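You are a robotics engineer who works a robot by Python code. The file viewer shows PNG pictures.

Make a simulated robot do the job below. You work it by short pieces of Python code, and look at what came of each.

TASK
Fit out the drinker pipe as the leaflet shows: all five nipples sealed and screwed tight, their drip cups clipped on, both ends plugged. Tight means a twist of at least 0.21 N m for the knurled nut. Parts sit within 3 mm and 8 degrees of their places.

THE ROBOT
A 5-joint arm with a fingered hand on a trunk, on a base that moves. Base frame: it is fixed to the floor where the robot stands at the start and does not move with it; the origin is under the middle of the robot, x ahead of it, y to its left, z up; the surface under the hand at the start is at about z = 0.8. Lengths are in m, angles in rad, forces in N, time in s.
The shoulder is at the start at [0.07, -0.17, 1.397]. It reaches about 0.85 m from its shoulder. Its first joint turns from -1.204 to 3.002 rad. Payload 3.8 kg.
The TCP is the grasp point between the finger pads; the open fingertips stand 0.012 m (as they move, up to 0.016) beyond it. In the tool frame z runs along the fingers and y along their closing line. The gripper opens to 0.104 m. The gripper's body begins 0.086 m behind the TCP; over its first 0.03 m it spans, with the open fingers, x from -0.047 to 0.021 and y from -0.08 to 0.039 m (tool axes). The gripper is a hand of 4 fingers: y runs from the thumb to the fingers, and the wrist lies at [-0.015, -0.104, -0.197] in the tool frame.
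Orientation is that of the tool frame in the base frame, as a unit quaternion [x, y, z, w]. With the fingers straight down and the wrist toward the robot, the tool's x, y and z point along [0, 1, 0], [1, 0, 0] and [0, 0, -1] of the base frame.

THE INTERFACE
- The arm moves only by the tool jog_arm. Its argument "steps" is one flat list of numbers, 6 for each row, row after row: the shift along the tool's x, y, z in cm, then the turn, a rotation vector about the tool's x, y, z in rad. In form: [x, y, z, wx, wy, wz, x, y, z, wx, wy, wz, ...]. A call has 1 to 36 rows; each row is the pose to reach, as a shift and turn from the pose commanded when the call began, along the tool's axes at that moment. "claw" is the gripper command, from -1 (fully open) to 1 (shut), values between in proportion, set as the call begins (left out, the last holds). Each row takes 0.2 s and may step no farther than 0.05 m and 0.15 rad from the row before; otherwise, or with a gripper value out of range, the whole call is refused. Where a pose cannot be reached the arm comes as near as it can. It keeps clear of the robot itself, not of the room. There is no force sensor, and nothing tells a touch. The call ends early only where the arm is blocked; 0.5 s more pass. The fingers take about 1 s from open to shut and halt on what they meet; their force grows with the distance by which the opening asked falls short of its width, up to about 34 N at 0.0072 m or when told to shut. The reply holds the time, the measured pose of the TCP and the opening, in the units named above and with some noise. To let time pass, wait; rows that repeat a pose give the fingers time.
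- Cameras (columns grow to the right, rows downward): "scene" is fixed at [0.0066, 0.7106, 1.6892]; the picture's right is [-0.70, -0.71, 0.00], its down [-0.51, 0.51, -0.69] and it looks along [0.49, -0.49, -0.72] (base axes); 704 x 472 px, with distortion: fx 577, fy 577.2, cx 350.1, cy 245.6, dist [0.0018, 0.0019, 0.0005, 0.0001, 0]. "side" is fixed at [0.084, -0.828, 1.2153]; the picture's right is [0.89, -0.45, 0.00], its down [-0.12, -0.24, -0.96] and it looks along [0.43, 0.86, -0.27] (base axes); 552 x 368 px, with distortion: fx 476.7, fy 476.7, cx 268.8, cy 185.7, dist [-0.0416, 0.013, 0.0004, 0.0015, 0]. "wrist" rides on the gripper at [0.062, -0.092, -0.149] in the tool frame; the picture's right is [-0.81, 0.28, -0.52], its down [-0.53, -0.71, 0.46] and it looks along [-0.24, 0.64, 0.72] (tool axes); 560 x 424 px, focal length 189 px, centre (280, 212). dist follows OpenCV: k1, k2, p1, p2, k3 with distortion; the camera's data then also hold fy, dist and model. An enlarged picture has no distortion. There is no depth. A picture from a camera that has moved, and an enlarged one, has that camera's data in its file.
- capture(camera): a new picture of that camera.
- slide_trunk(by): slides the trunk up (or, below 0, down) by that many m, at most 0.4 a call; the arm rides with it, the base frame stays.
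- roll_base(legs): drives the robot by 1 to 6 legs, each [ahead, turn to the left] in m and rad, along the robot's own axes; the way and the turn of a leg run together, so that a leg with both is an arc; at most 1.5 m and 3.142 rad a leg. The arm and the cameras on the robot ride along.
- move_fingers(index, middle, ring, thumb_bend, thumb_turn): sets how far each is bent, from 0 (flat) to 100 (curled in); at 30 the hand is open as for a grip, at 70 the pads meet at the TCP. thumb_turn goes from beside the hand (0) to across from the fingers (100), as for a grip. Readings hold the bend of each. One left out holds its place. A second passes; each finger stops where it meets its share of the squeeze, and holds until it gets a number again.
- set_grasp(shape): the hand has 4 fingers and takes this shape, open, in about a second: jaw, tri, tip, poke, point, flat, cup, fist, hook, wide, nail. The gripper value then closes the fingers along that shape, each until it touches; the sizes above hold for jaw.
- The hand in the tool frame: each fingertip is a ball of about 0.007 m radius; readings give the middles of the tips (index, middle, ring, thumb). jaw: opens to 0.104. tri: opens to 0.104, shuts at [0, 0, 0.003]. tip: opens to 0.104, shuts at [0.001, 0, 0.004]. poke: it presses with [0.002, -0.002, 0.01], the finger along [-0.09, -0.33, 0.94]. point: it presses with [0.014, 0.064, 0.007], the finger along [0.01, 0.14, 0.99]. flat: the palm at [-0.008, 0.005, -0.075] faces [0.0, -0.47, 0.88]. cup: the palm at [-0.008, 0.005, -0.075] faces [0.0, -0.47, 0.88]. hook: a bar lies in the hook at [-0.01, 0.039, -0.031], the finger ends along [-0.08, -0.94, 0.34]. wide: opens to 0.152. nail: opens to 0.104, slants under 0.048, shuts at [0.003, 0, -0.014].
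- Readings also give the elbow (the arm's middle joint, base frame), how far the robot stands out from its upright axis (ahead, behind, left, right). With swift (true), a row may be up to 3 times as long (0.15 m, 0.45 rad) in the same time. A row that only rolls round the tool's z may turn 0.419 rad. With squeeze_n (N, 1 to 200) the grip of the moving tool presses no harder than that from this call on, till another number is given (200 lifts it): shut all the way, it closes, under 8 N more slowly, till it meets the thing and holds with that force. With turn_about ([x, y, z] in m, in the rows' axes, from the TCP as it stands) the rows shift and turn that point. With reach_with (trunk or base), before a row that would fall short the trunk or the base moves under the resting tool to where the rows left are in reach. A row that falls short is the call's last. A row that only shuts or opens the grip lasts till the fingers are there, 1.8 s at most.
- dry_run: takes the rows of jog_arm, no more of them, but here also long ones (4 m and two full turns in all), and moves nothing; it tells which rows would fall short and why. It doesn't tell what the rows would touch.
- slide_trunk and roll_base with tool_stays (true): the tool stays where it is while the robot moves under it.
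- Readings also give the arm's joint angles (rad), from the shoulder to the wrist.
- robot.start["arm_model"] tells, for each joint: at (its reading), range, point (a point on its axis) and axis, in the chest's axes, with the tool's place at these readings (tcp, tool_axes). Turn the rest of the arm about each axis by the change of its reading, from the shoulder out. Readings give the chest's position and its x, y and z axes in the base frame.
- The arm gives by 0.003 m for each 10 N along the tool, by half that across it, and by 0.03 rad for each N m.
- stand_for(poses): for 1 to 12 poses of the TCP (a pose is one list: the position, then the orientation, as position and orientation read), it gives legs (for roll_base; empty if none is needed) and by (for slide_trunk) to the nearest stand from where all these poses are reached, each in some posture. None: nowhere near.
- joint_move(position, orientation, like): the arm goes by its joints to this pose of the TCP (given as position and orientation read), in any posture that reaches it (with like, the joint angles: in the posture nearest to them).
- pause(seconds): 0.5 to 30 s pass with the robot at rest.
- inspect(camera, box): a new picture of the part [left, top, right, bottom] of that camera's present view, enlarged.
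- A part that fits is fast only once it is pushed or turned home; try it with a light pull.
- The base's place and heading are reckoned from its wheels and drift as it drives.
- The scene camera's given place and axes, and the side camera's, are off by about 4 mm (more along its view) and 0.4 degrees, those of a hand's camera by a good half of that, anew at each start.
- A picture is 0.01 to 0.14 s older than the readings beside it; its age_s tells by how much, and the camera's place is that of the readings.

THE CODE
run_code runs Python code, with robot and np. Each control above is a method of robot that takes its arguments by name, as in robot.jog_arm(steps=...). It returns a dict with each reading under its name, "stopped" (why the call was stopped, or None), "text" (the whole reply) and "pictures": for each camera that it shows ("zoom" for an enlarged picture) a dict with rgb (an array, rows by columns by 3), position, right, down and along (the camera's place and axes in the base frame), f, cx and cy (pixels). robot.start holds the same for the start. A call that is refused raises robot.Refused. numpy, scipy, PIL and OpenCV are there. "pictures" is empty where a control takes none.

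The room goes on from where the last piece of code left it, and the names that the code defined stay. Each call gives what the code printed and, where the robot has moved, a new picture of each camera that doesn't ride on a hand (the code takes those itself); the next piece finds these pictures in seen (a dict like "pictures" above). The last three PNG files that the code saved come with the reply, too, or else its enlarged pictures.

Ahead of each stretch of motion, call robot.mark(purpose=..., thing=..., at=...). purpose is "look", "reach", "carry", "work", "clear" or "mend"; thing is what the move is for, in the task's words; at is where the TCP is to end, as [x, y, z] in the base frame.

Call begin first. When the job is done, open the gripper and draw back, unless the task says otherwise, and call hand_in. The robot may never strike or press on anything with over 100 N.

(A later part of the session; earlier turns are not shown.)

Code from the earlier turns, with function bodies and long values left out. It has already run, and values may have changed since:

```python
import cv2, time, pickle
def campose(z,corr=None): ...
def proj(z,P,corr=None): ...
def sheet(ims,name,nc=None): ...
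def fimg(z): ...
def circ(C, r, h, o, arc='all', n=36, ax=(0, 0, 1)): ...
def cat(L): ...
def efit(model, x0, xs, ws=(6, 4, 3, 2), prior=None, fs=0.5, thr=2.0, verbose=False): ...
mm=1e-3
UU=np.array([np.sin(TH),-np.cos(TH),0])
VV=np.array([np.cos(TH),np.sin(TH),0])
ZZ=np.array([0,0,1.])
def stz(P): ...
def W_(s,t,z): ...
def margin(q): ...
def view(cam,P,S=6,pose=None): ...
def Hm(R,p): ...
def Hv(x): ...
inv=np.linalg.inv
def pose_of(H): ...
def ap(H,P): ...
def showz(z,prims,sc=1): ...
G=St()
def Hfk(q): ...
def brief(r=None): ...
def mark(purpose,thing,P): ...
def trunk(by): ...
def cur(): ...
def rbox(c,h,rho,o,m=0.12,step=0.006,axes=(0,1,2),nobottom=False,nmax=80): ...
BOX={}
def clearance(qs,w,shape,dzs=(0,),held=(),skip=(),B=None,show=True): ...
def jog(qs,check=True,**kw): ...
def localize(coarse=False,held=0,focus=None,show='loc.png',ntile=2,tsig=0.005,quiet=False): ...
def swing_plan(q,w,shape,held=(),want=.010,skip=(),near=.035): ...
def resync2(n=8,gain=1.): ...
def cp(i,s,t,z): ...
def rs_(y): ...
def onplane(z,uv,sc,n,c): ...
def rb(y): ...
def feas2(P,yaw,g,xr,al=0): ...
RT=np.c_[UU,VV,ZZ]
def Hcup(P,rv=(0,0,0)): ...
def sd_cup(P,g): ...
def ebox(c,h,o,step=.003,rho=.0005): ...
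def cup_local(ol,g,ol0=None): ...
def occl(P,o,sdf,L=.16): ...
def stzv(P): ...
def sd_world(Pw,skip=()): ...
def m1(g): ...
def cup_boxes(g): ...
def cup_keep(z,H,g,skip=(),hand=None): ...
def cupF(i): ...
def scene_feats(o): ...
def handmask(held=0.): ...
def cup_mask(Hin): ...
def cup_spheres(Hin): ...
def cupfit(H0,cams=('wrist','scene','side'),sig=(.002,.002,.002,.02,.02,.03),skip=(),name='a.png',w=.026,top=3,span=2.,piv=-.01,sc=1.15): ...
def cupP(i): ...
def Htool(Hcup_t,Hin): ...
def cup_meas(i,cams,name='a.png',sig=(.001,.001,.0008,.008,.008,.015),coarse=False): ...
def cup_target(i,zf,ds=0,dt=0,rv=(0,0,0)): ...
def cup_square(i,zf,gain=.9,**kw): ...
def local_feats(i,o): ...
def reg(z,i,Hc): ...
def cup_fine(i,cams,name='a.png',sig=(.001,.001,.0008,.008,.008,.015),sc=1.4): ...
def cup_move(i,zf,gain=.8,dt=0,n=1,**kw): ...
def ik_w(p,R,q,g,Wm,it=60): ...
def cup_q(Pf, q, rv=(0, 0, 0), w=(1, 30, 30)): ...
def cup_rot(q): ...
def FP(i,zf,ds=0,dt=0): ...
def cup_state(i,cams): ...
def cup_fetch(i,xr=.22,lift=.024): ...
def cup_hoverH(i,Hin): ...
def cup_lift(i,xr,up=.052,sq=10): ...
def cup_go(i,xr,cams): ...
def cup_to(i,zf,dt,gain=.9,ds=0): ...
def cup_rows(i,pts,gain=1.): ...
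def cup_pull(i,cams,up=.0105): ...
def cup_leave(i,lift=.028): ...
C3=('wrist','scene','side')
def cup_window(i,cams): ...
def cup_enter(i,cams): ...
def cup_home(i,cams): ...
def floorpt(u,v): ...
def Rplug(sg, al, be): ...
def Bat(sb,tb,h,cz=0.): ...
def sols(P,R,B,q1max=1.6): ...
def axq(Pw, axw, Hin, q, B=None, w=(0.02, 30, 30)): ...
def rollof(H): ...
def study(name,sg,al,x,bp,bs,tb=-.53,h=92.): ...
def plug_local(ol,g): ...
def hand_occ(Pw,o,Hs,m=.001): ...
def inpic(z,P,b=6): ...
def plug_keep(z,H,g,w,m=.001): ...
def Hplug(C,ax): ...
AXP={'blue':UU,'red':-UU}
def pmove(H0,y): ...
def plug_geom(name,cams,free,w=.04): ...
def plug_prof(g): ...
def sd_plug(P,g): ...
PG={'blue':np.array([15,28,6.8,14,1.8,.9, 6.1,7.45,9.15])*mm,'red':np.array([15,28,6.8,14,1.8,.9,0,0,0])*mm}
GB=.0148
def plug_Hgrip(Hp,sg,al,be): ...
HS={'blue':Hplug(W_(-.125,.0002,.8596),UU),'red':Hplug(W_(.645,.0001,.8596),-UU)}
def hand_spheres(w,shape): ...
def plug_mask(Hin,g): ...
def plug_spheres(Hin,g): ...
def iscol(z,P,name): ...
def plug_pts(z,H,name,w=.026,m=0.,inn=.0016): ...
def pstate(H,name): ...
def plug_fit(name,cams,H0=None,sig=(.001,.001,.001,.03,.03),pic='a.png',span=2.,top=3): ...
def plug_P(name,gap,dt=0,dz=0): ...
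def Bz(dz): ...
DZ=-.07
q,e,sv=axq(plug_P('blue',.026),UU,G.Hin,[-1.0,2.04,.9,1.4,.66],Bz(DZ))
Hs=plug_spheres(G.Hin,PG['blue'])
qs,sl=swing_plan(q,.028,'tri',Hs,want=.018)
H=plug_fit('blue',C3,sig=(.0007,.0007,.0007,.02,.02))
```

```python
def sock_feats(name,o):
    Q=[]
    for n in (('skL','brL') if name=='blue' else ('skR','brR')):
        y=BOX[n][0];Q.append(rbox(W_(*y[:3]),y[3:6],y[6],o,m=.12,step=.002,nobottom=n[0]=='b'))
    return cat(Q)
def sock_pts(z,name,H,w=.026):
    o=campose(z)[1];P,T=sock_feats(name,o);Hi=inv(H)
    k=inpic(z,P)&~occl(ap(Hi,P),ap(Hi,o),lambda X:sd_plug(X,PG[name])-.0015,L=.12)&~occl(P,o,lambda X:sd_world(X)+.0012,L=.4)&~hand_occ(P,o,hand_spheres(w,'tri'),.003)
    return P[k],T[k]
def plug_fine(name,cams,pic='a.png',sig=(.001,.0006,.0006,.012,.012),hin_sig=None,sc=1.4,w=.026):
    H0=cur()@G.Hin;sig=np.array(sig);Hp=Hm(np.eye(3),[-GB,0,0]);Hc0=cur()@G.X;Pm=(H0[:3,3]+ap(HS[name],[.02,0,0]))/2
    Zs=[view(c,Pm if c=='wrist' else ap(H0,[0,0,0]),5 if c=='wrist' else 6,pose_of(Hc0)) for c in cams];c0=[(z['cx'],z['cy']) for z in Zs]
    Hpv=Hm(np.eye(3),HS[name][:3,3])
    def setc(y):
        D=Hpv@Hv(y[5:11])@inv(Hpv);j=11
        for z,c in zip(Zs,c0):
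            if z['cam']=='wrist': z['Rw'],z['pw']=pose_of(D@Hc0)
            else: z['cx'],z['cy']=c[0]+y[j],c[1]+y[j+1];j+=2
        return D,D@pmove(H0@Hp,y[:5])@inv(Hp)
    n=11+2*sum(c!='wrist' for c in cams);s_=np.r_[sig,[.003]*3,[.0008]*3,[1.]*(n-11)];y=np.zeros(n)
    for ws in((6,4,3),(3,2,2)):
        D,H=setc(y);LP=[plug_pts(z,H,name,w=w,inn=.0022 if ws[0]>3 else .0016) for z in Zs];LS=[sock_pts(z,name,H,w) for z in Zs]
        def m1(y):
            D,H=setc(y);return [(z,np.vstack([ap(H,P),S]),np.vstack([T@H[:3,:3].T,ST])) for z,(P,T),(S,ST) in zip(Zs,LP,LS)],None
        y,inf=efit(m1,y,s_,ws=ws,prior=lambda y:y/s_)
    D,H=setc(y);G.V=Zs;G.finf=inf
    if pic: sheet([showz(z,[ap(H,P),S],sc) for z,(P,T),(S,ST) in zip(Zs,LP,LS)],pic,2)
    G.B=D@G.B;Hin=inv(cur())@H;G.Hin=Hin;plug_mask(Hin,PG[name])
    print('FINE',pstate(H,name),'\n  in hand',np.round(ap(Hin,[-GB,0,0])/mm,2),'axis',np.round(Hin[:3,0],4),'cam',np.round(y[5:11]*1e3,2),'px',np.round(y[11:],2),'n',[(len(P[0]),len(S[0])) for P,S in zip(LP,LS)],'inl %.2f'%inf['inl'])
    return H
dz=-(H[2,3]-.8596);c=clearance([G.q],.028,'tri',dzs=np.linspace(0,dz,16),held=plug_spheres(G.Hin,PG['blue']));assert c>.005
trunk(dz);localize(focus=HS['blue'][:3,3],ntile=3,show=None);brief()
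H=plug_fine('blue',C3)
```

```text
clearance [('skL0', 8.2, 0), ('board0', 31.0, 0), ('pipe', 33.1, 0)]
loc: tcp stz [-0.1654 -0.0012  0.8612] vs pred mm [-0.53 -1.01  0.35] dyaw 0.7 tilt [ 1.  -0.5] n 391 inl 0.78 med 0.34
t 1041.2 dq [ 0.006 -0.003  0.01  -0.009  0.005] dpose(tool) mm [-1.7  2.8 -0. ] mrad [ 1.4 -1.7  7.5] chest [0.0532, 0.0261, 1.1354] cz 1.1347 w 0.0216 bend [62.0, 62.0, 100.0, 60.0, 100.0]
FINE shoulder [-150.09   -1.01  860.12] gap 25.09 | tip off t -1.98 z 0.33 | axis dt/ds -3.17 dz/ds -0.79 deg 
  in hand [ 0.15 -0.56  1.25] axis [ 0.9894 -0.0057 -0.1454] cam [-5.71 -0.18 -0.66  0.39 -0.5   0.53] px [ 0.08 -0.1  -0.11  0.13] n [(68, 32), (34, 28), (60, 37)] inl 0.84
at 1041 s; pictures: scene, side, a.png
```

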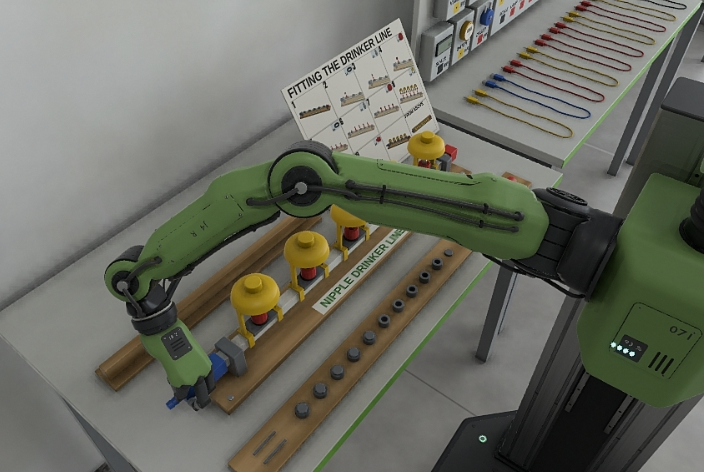

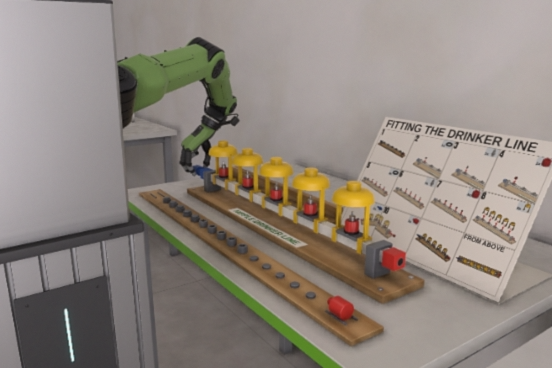

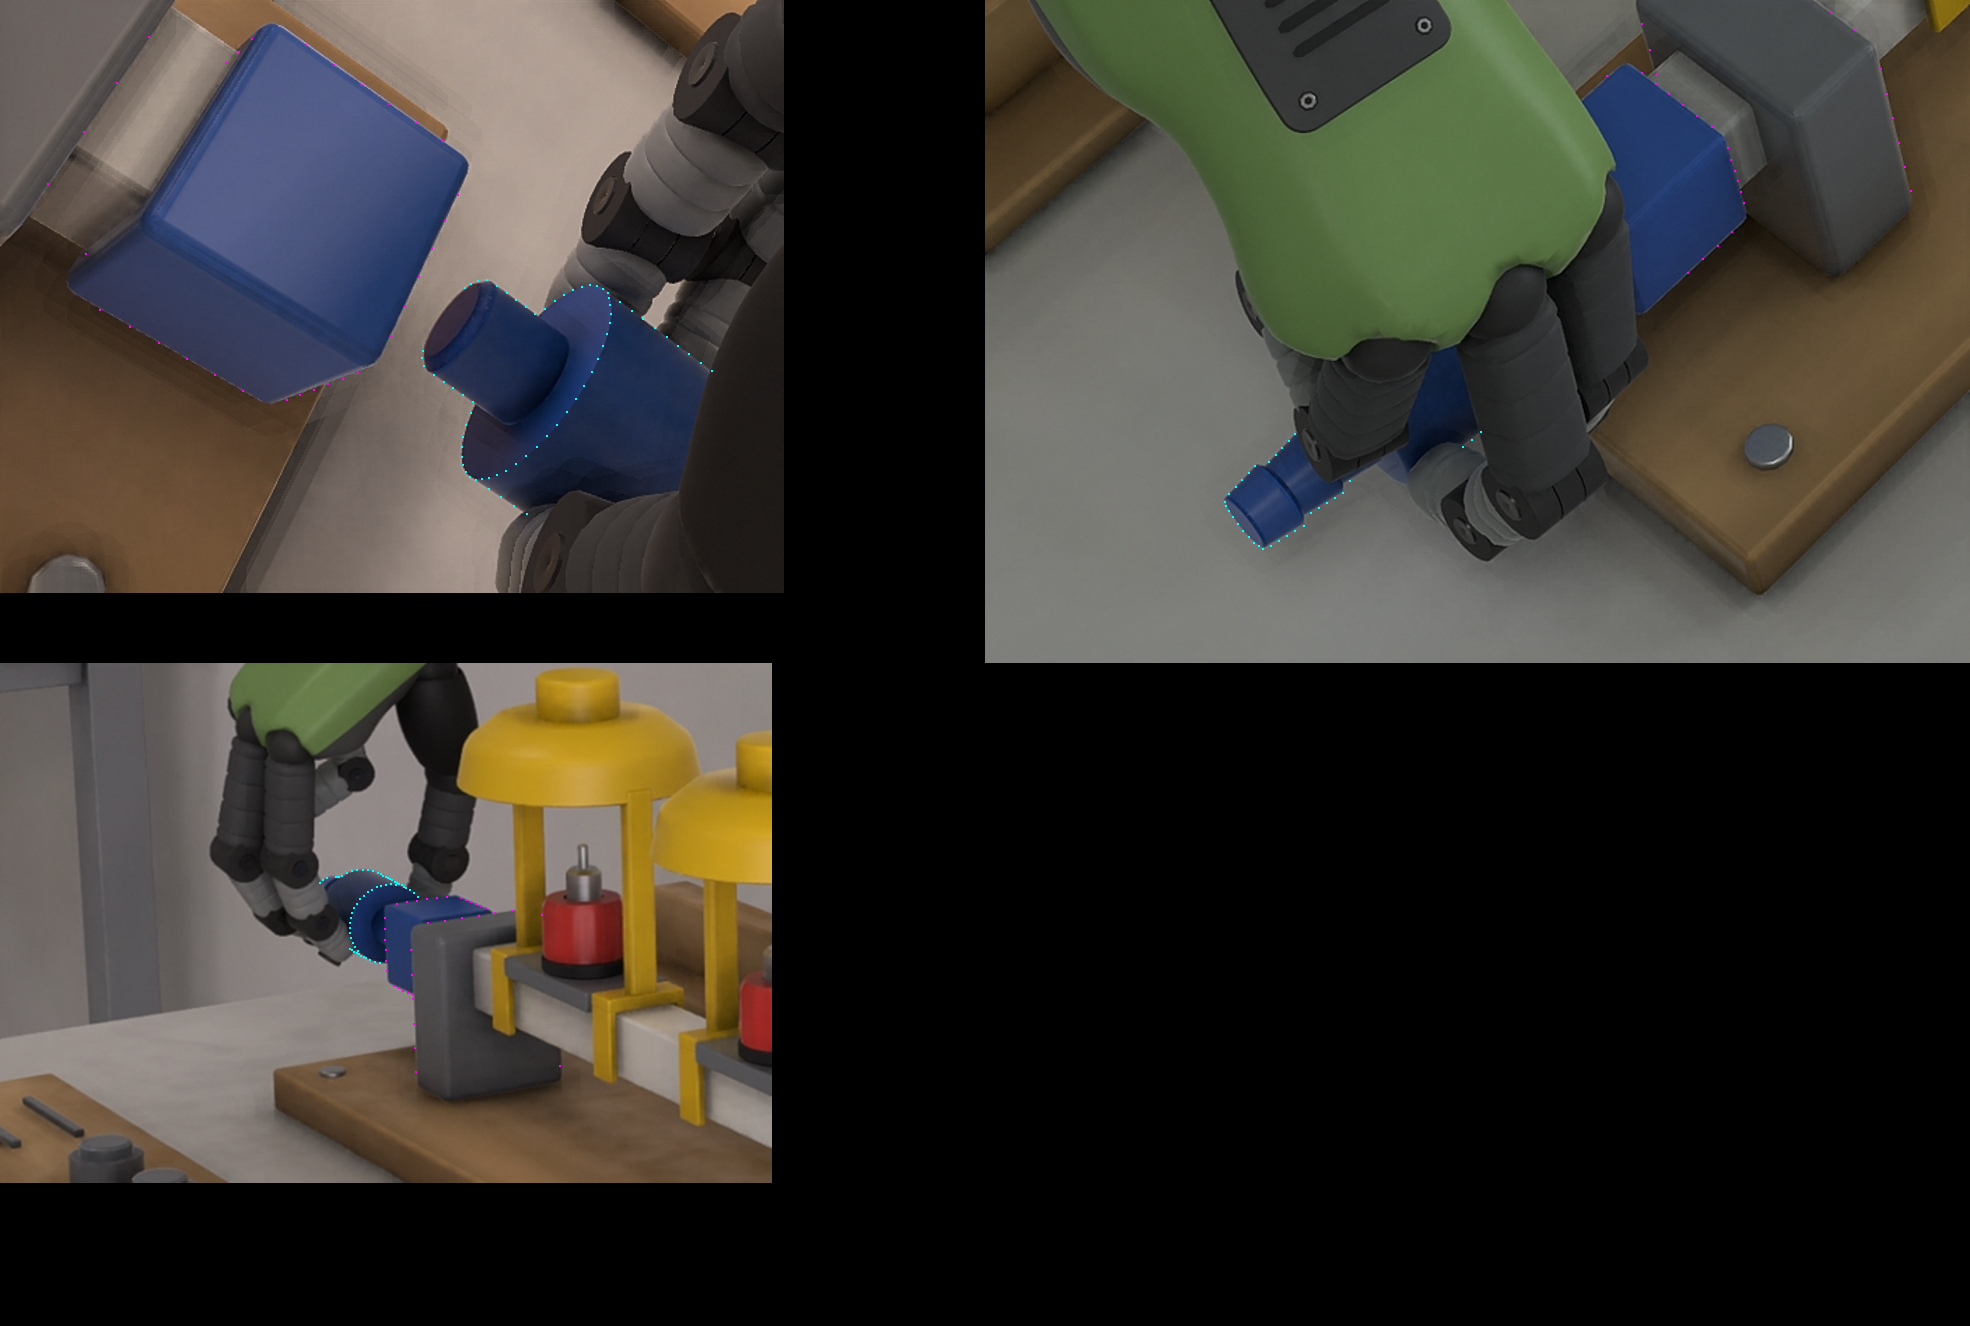

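```python
def dbox(c,h,rho,o,step=.0012,m=.0035,nobottom=False):
    A=np.array([UU,VV,ZZ]);d=A@(o-c);L=[];h=np.array(h)-rho
    for k in range(3):
        i,j=[a for a in range(3) if a!=k]
        for si in(1,-1):
            for sj in(1,-1):
                if nobottom and j==2 and sj<0: continue
                if (d[i]*si>h[i]+rho)!=(d[j]*sj>h[j]+rho):
                    b=c+si*h[i]*A[i]+sj*h[j]*A[j];e=h[k]+rho-m;u=np.arange(-e,e+1e-6,step);P=b+u[:,None]*A[k];T=np.tile(A[k],(len(u),1))
                    n=np.cross(T,o-P);n/=np.linalg.norm(n,axis=1)[:,None];n*=np.sign(n@(si*A[i]+sj*A[j]))[:,None];L.append((P+rho*n,T))
    return cat(L)
def sock_feats(name,o):
    Q=[]
    for n in (('skL','brL') if name=='blue' else ('skR','brR')):
        y=BOX[n][0];Q.append(dbox(W_(*y[:3]),y[3:6],y[6],o,step=.0012 if n[0]=='s' else .003,nobottom=n[0]=='b'))
    return cat(Q)
H=plug_fine('blue',C3,sig=(.001,.0006,.0006,.025,.015))
H=plug_fine('blue',('wrist',),pic=None,sig=(.001,.0006,.0006,.025,.015))
H=plug_fine('blue',C3,pic=None,sig=(.001,.0006,.0006,.025,.015))
print(G.last['fingertips'],G.last['bend'])
```

```text
FINE shoulder [-150.39   -0.99  860.  ] gap 25.39 | tip off t -1.98 z 0.21 | axis dt/ds -3.25 dz/ds -0.78 deg 
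  in hand [ 0.08 -0.4   1.51] axis [ 0.9893 -0.006  -0.1458] cam [ 0.09  1.07 -1.74  0.07  0.19  0.12] px [ 0.12  0.18  0.01 -0.03] n [(69, 97), (33, 86), (59, 115)] inl 0.89
FINE shoulder [-150.36   -0.94  860.39] gap 25.36 | tip off t -1.91 z 0.53 | axis dt/ds -3.19 dz/ds -1.08 deg 
  in hand [ 0.09 -0.45  1.4 ] axis [ 0.9894 -0.0063 -0.145 ] cam [4.29 2.96 0.66 0.03 0.   0.18] px [] n [(68, 97)] inl 0.90
FINE shoulder [-150.39   -0.98  860.05] gap 25.39 | tip off t -1.97 z 0.26 | axis dt/ds -3.23 dz/ds -0.78 deg 
  in hand [ 0.07 -0.35  1.58] axis [ 0.9892 -0.0065 -0.1465] cam [-3.71 -0.28 -0.76  0.01 -0.02 -0.1 ] px [ 0.51  0.3   0.05 -0.05] n [(68, 97), (31, 87), (59, 115)] inl 0.88
[[0.0084, 0.0182, 0.004], [-0.009, 0.0173, 0.0024], [-0.0256, -0.0045, -0.0657], [0.0013, -0.0195, 0.0033]] [62.0, 62.0, 100.0, 60.0, 100.0]
at 1041 s; pictures: a.png
```

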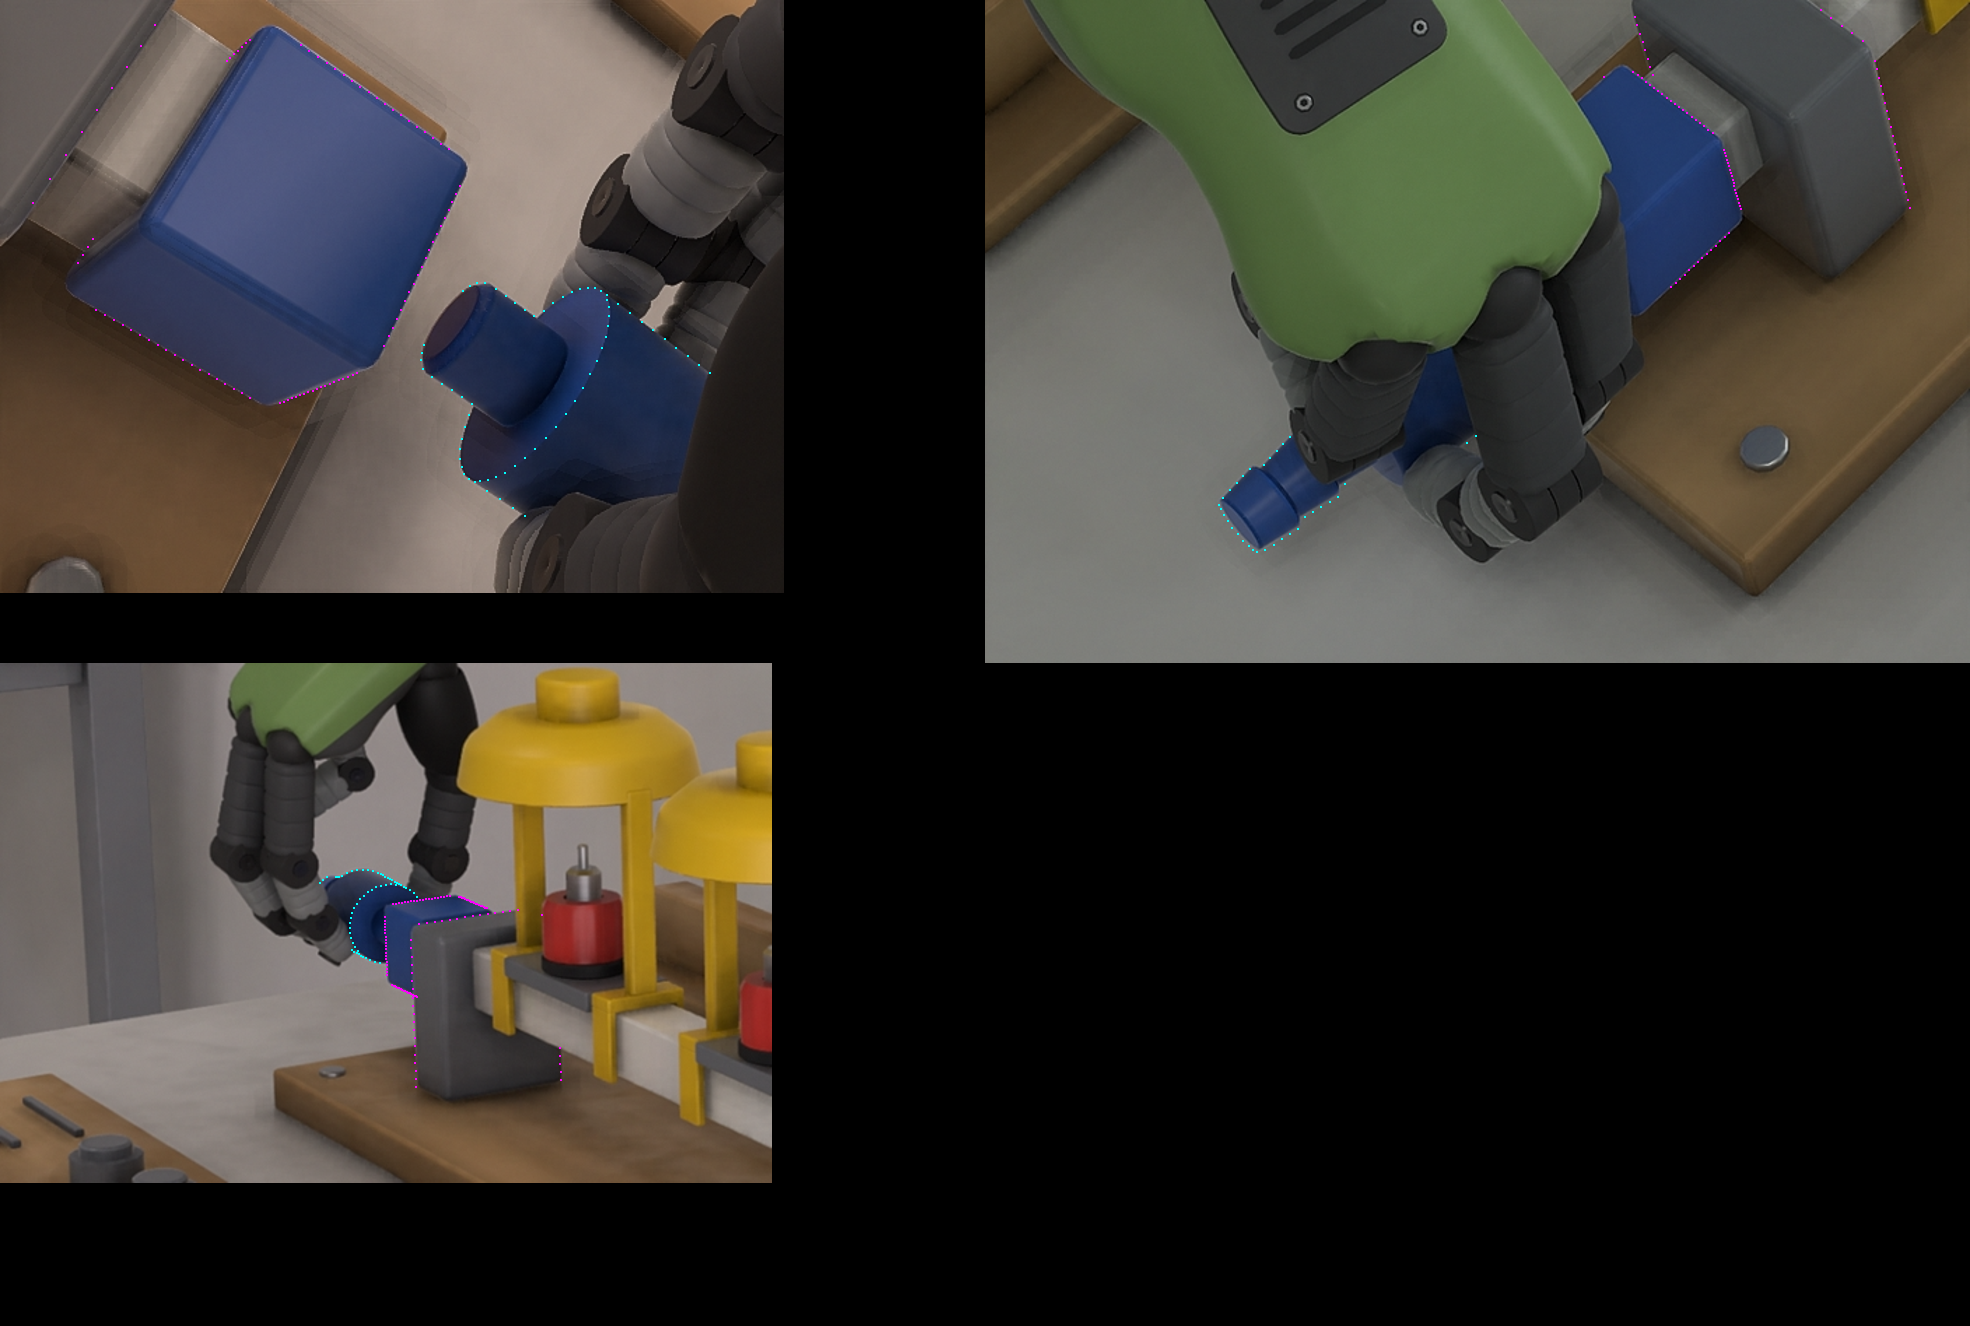

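```python
def plug_rows(name,pts,ga=1.):
    # rows that put the pin's tip at (gap of the shoulder, dt, dz); the axis is turned by the share ga toward the bore's
    l=PG[name][3];Ht=G.Hin@Hm(np.eye(3),[l,0,0]);a0=(cur()@Ht)[:3,0];a=a0+(AXP[name]-a0)*ga;a/=np.linalg.norm(a);q=G.q;out=[]
    for gap,dt,dz in pts:
        q,e,sv=axq(plug_P(name,gap-l,dt,dz),a,Ht,q);assert e<1e-5 and margin(q)>.03;out.append(q)
    print('dq',np.round(out[-1]-G.q,4),'roll %.1f'%rollof(G.B@Hfk(out[-1])));return out
def plug_meas(name,cams,pic='a.png',sig=(.001,.0006,.0006,.025,.015),**kw):
    localize(focus=HS[name][:3,3],ntile=3,show=None);return plug_fine(name,cams,pic=pic,sig=sig,**kw)
qa=plug_rows('blue',[(.0215,-.0004,0)],.8);qb=plug_rows('blue',[(.0185,0,0),(.0172,0,0)],1.)
jog(qa+qb);brief();print(G.last['fingertips']);H=plug_meas('blue',C3)
```

```text
dq [-0.0209  0.009  -0.0216  0.0372 -0.0358] roll 6.6
dq [-0.0225  0.0022 -0.0264  0.0564 -0.0489] roll 5.8
t 1042.3 dq [ 0.002  0.     0.004 -0.005  0.004] dpose(tool) mm [-0.3  2.1 -0.6] mrad [0.3 3.  3.9] chest [0.0535, 0.0264, 1.1354] cz 1.1347 w 0.0217 bend [62.0, 62.0, 100.0, 60.0, 100.0]
[[0.0087, 0.018, 0.0038], [-0.0079, 0.0186, 0.0029], [-0.0256, -0.0045, -0.0657], [0.0003, -0.0197, 0.0011]]
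loc: tcp stz [-0.1574 -0.0001  0.8603] vs pred mm [-0.52  0.2  -0.79] dyaw 3.3 tilt [-1.5  0.6] n 406 inl 0.72 med 0.35
FINE shoulder [-142.37    1.1   859.59] gap 17.37 | tip off t 1.16 z -0.02 | axis dt/ds 1.07 dz/ds -0.06 deg 
  in hand [ 0.09 -0.15  1.45] axis [ 0.9887 -0.0271 -0.1471] cam [-0.01  5.72 -5.06  0.51 -0.25  0.67] px [-0.01  0.19 -0.12 -0.06] n [(60, 106), (34, 83), (54, 115)] inl 0.89
at 1042 s; pictures: scene, side, a.png
```

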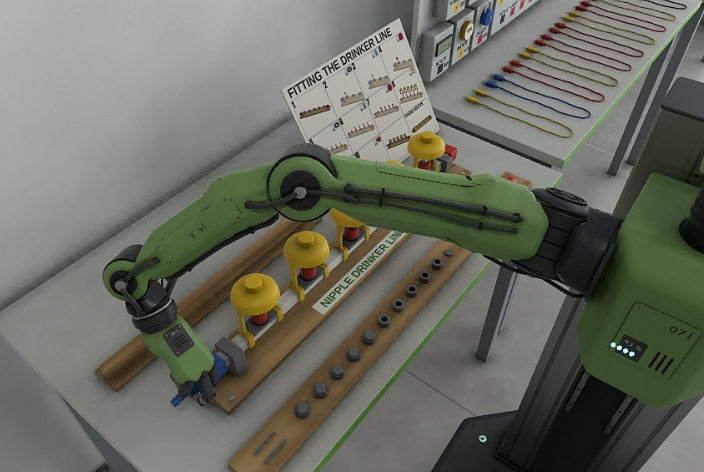

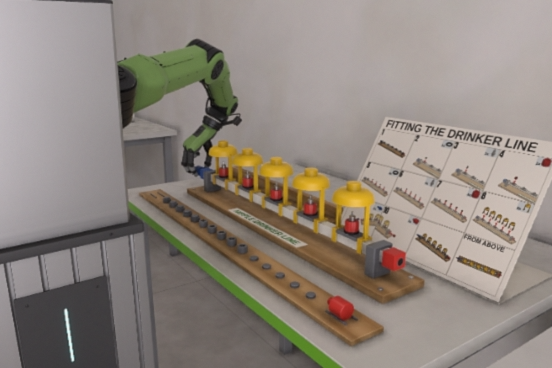

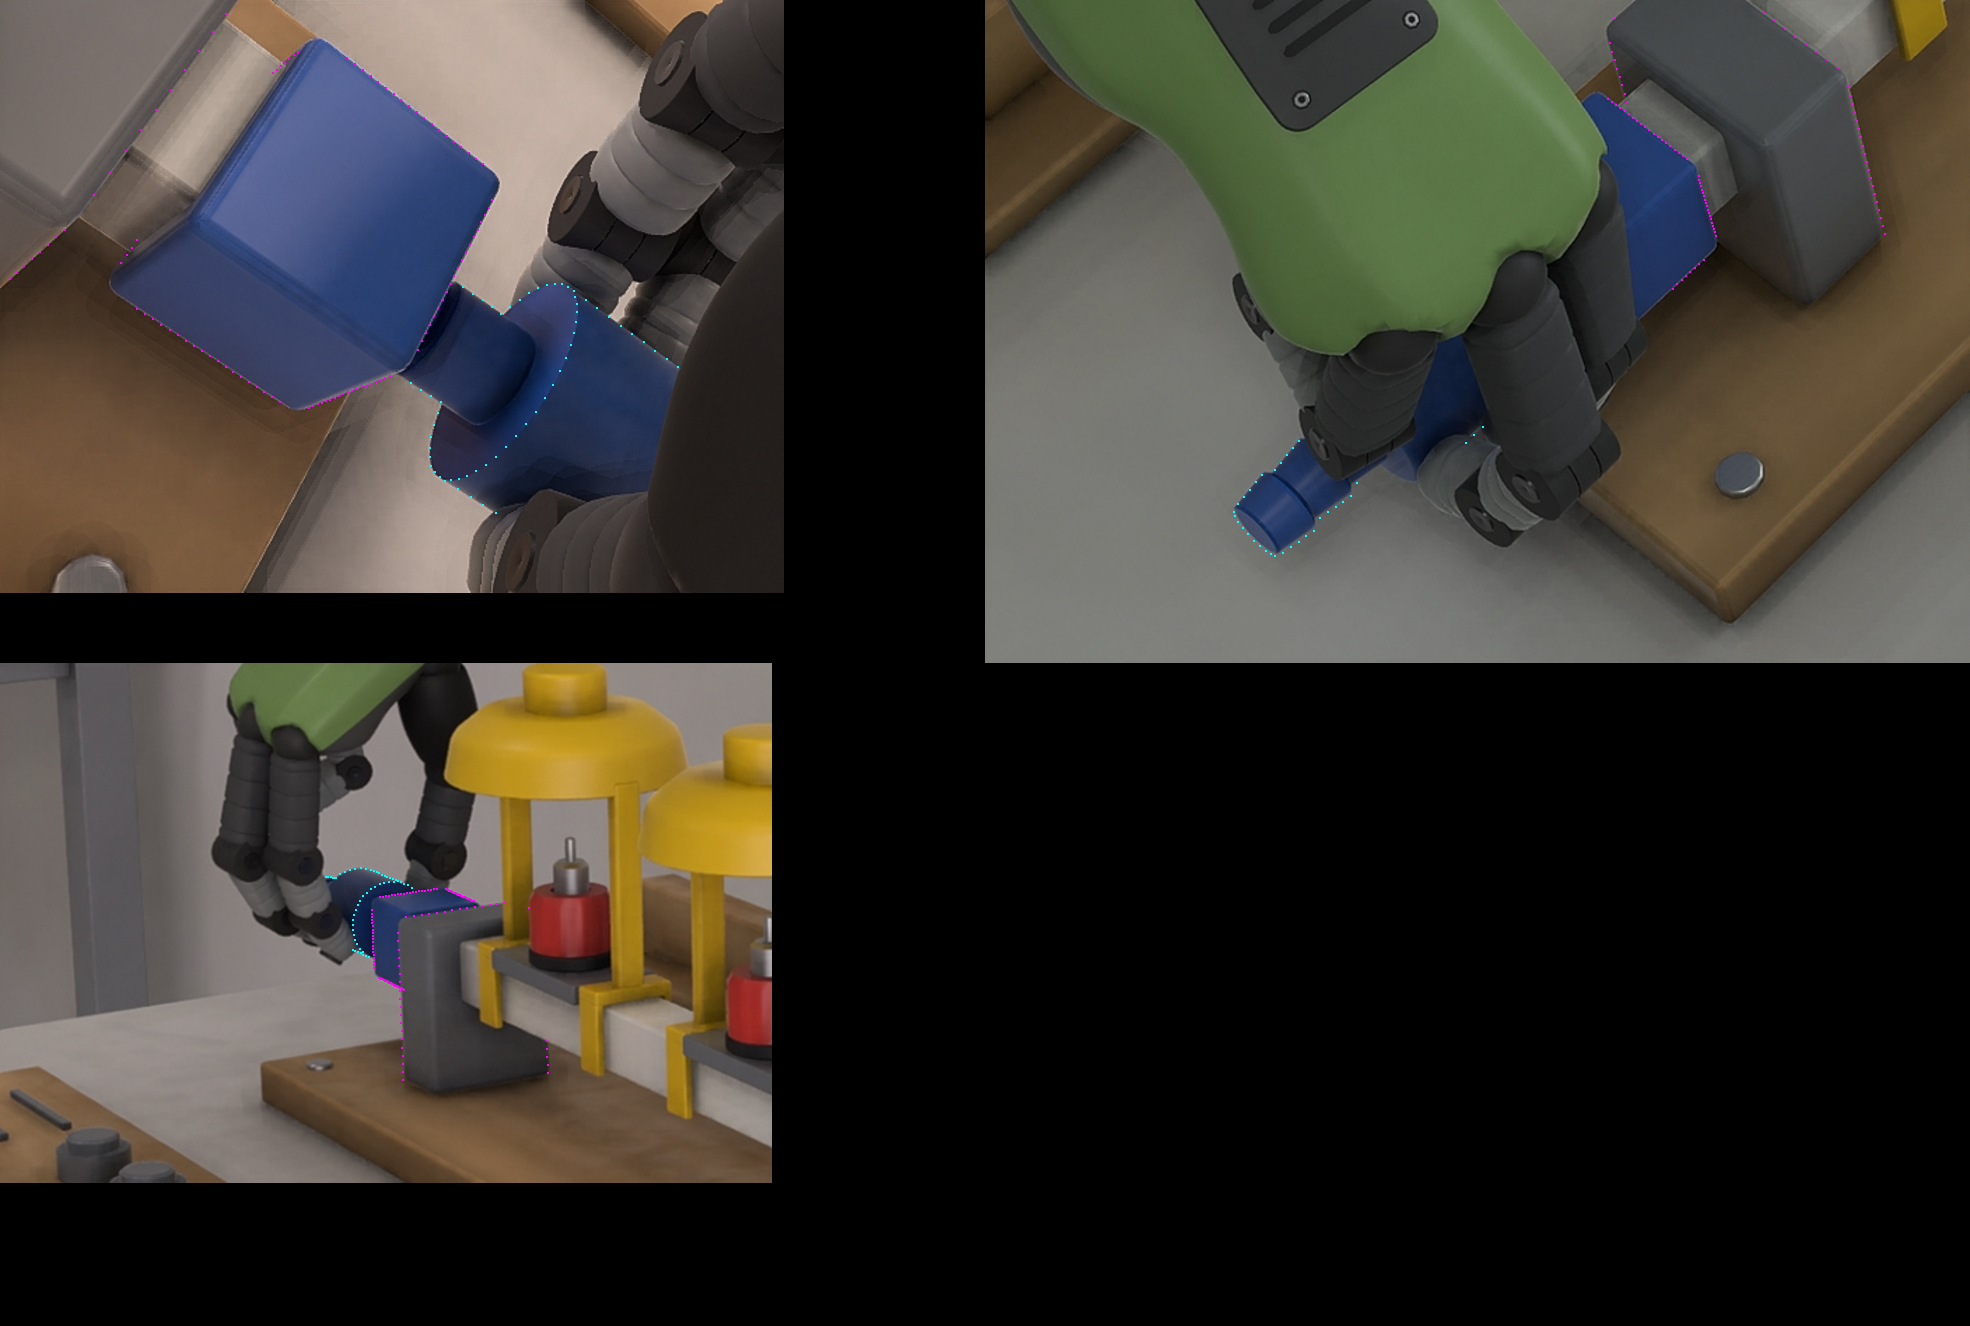

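```python
mark('work','blue plug',(HS['blue']@inv(G.Hin))[:3,3])
jog(plug_rows('blue',[(.0160,.0002,0),(.0146,.0001,0),(.0132,.0001,0),(.0120,.0001,0)],.5));brief();print(G.last['fingertips']);H=plug_meas('blue',C3)
```

```text
dq [ 0.0101 -0.0169  0.0062  0.0114  0.0027] roll 4.7
t 1043.6 dq [-0.     0.     0.004 -0.007  0.002] dpose(tool) mm [0.  2.  0.4] mrad [ 3.1 -1.2  1.8] chest [0.0535, 0.0264, 1.1354] cz 1.1347 w 0.0216 bend [62.0, 62.0, 100.0, 62.0, 100.0]
[[0.0094, 0.0167, 0.004], [-0.0079, 0.0186, 0.0029], [-0.0256, -0.0045, -0.0657], [-0.0018, -0.0191, 0.0015]]
loc: tcp stz [-0.152  -0.0007  0.8594] vs pred mm [-0.31 -0.45 -1.65] dyaw 7.3 tilt [-3.2 -0.6] n 355 inl 0.75 med 0.39
FINE shoulder [-137.42    0.72  859.19] gap 12.42 | tip off t 1.03 z -0.29 | axis dt/ds 2.09 dz/ds 0.48 deg 
  in hand [-0.29 -0.22  1.1 ] axis [ 0.9869 -0.05   -0.1531] cam [-1.59  4.07 -2.5   0.51 -0.15  0.73] px [ 0.11 -0.07 -0.04  0.  ] n [(53, 108), (34, 59), (49, 115)] inl 0.84
at 1044 s; pictures: scene, side, a.png
```

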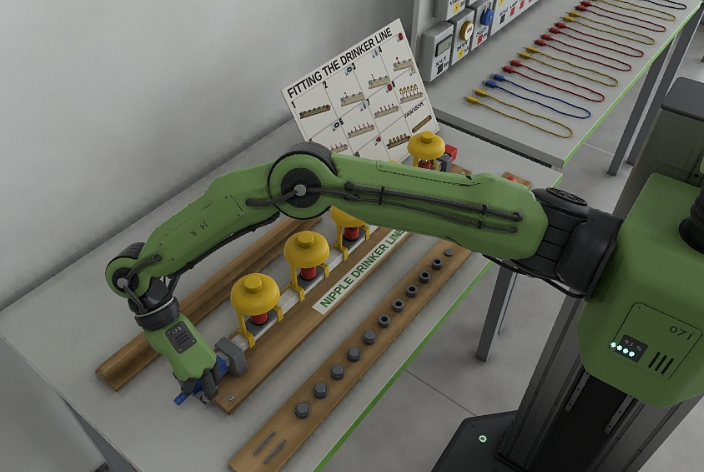

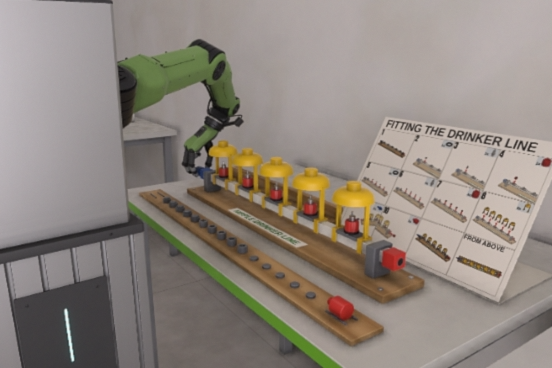

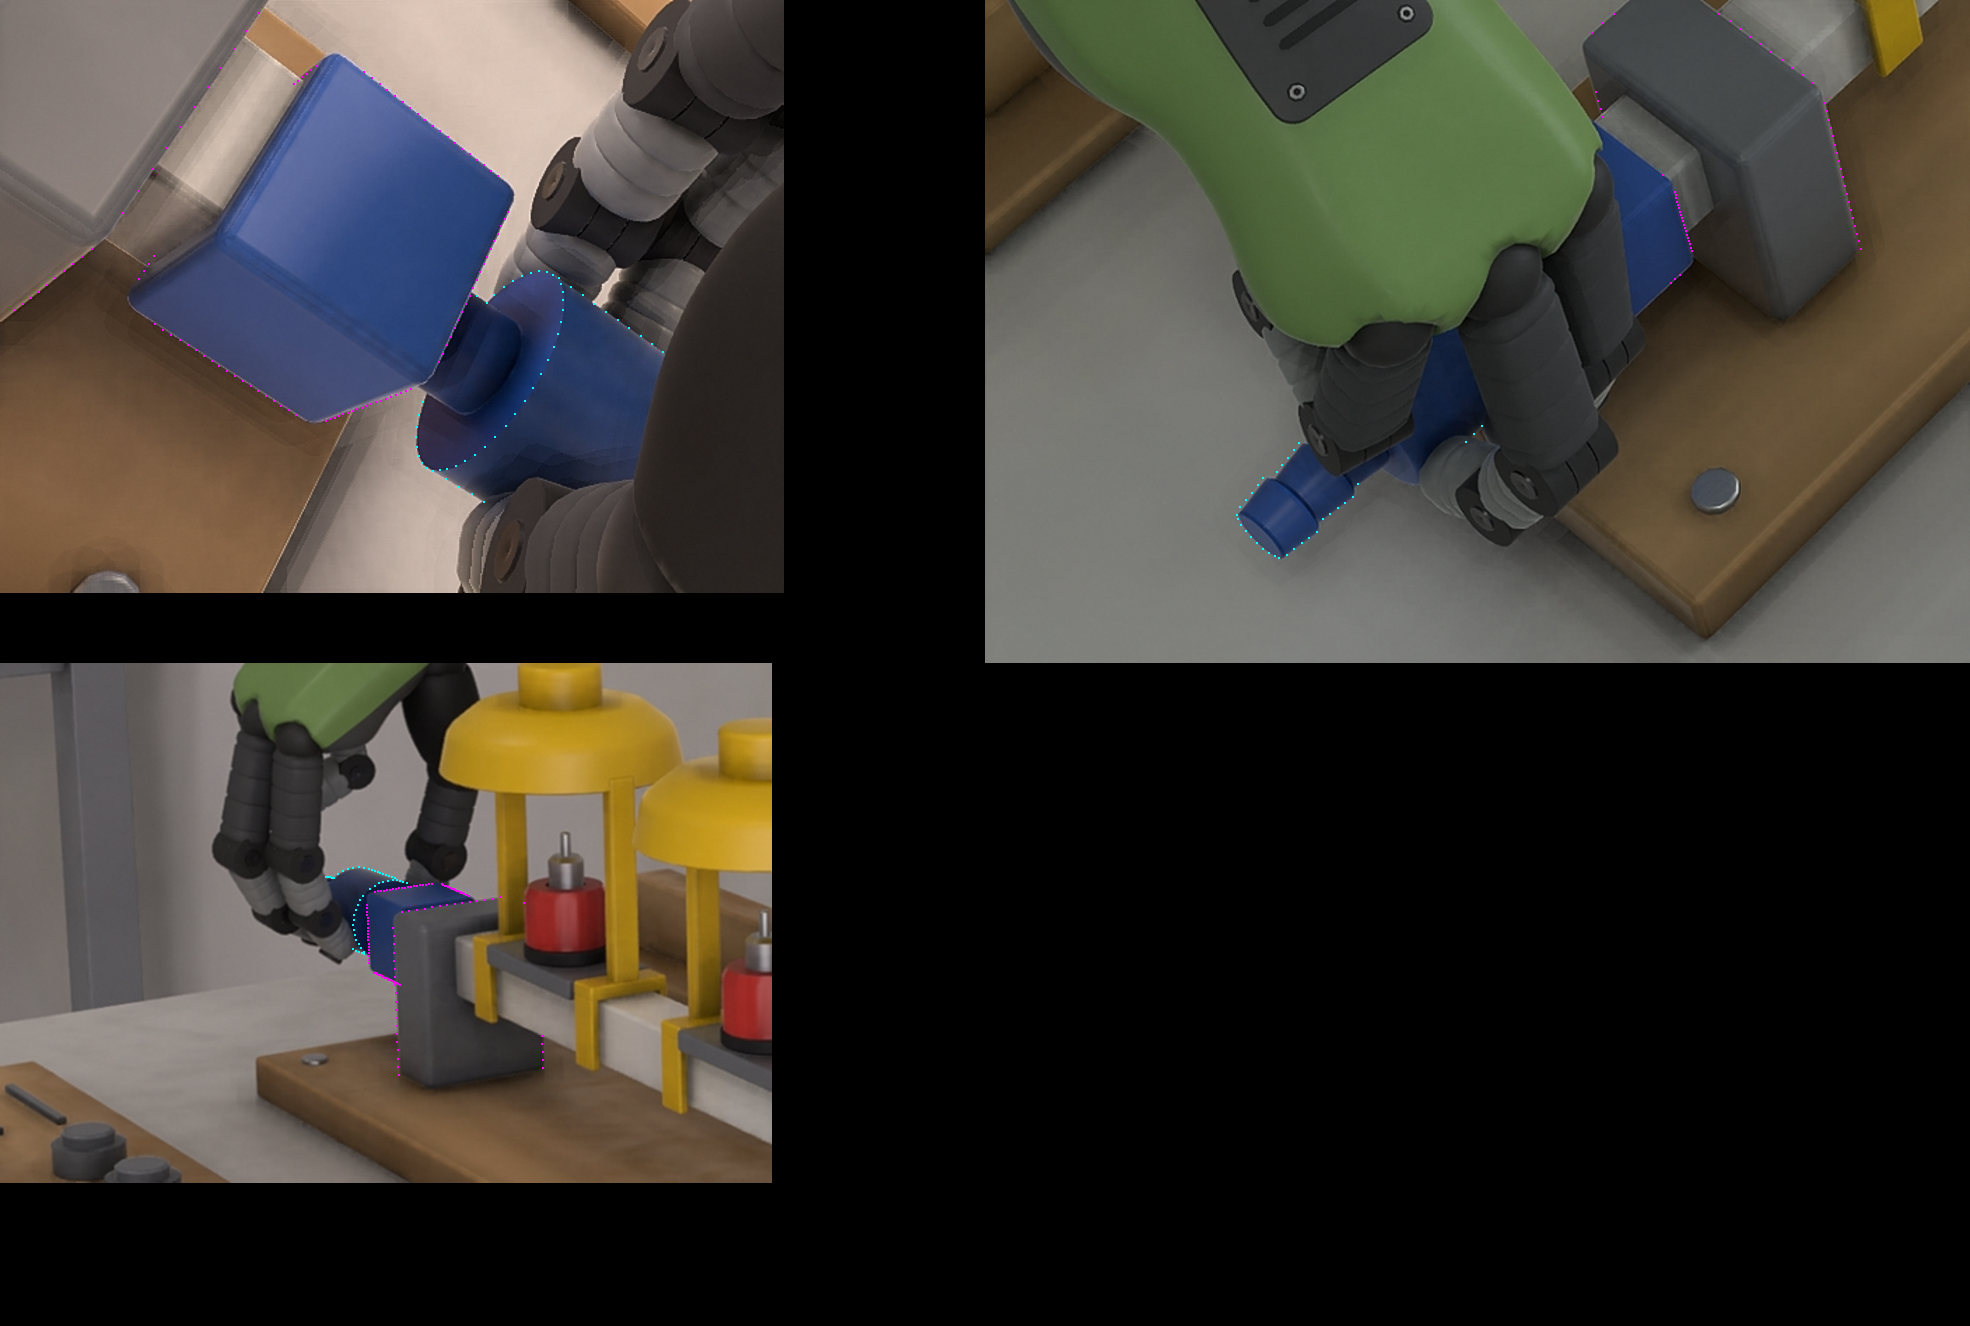

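```python
jog(plug_rows('blue',[(.0124,-.0001,.0001),(.0112,-.0002,.0001),(.0095,-.0001,0)],.4));brief();print(G.last['fingertips']);H=plug_meas('blue',C3)
```

```text
dq [ 0.0126 -0.0146  0.0087  0.0014  0.0079] roll 4.0
t 1044.6 dq [ 0.005 -0.003  0.008 -0.008  0.001] dpose(tool) mm [-0.2  2.   1.5] mrad [-2.1 -5.3  3.6] chest [0.053, 0.0275, 1.1366] cz 1.1347 w 0.0212 bend [62.0, 61.0, 100.0, 62.0, 100.0]
[[0.0095, 0.0171, 0.0036], [-0.0088, 0.0189, 0.0026], [-0.0256, -0.0045, -0.0657], [-0.0018, -0.0191, 0.0015]]
loc: tcp stz [-0.1492 -0.0017  0.8596] vs pred mm [-0.31 -0.89 -0.85] dyaw 0.3 tilt [ 2.1 -2.4] n 353 inl 0.76 med 0.35
FINE shoulder [-134.94   -0.34  859.46] gap 9.94 | tip off t -0.02 z 0.05 | axis dt/ds 2.14 dz/ds 0.77 deg 
  in hand [-0.59 -0.13  1.24] axis [ 0.9845 -0.0677 -0.1619] cam [-2.29  2.43 -2.    0.58 -0.13  0.8 ] px [ 0.42 -0.08 -0.25  0.06] n [(47, 109), (33, 53), (47, 115)] inl 0.83
at 1045 s; pictures: scene, side, a.png
```

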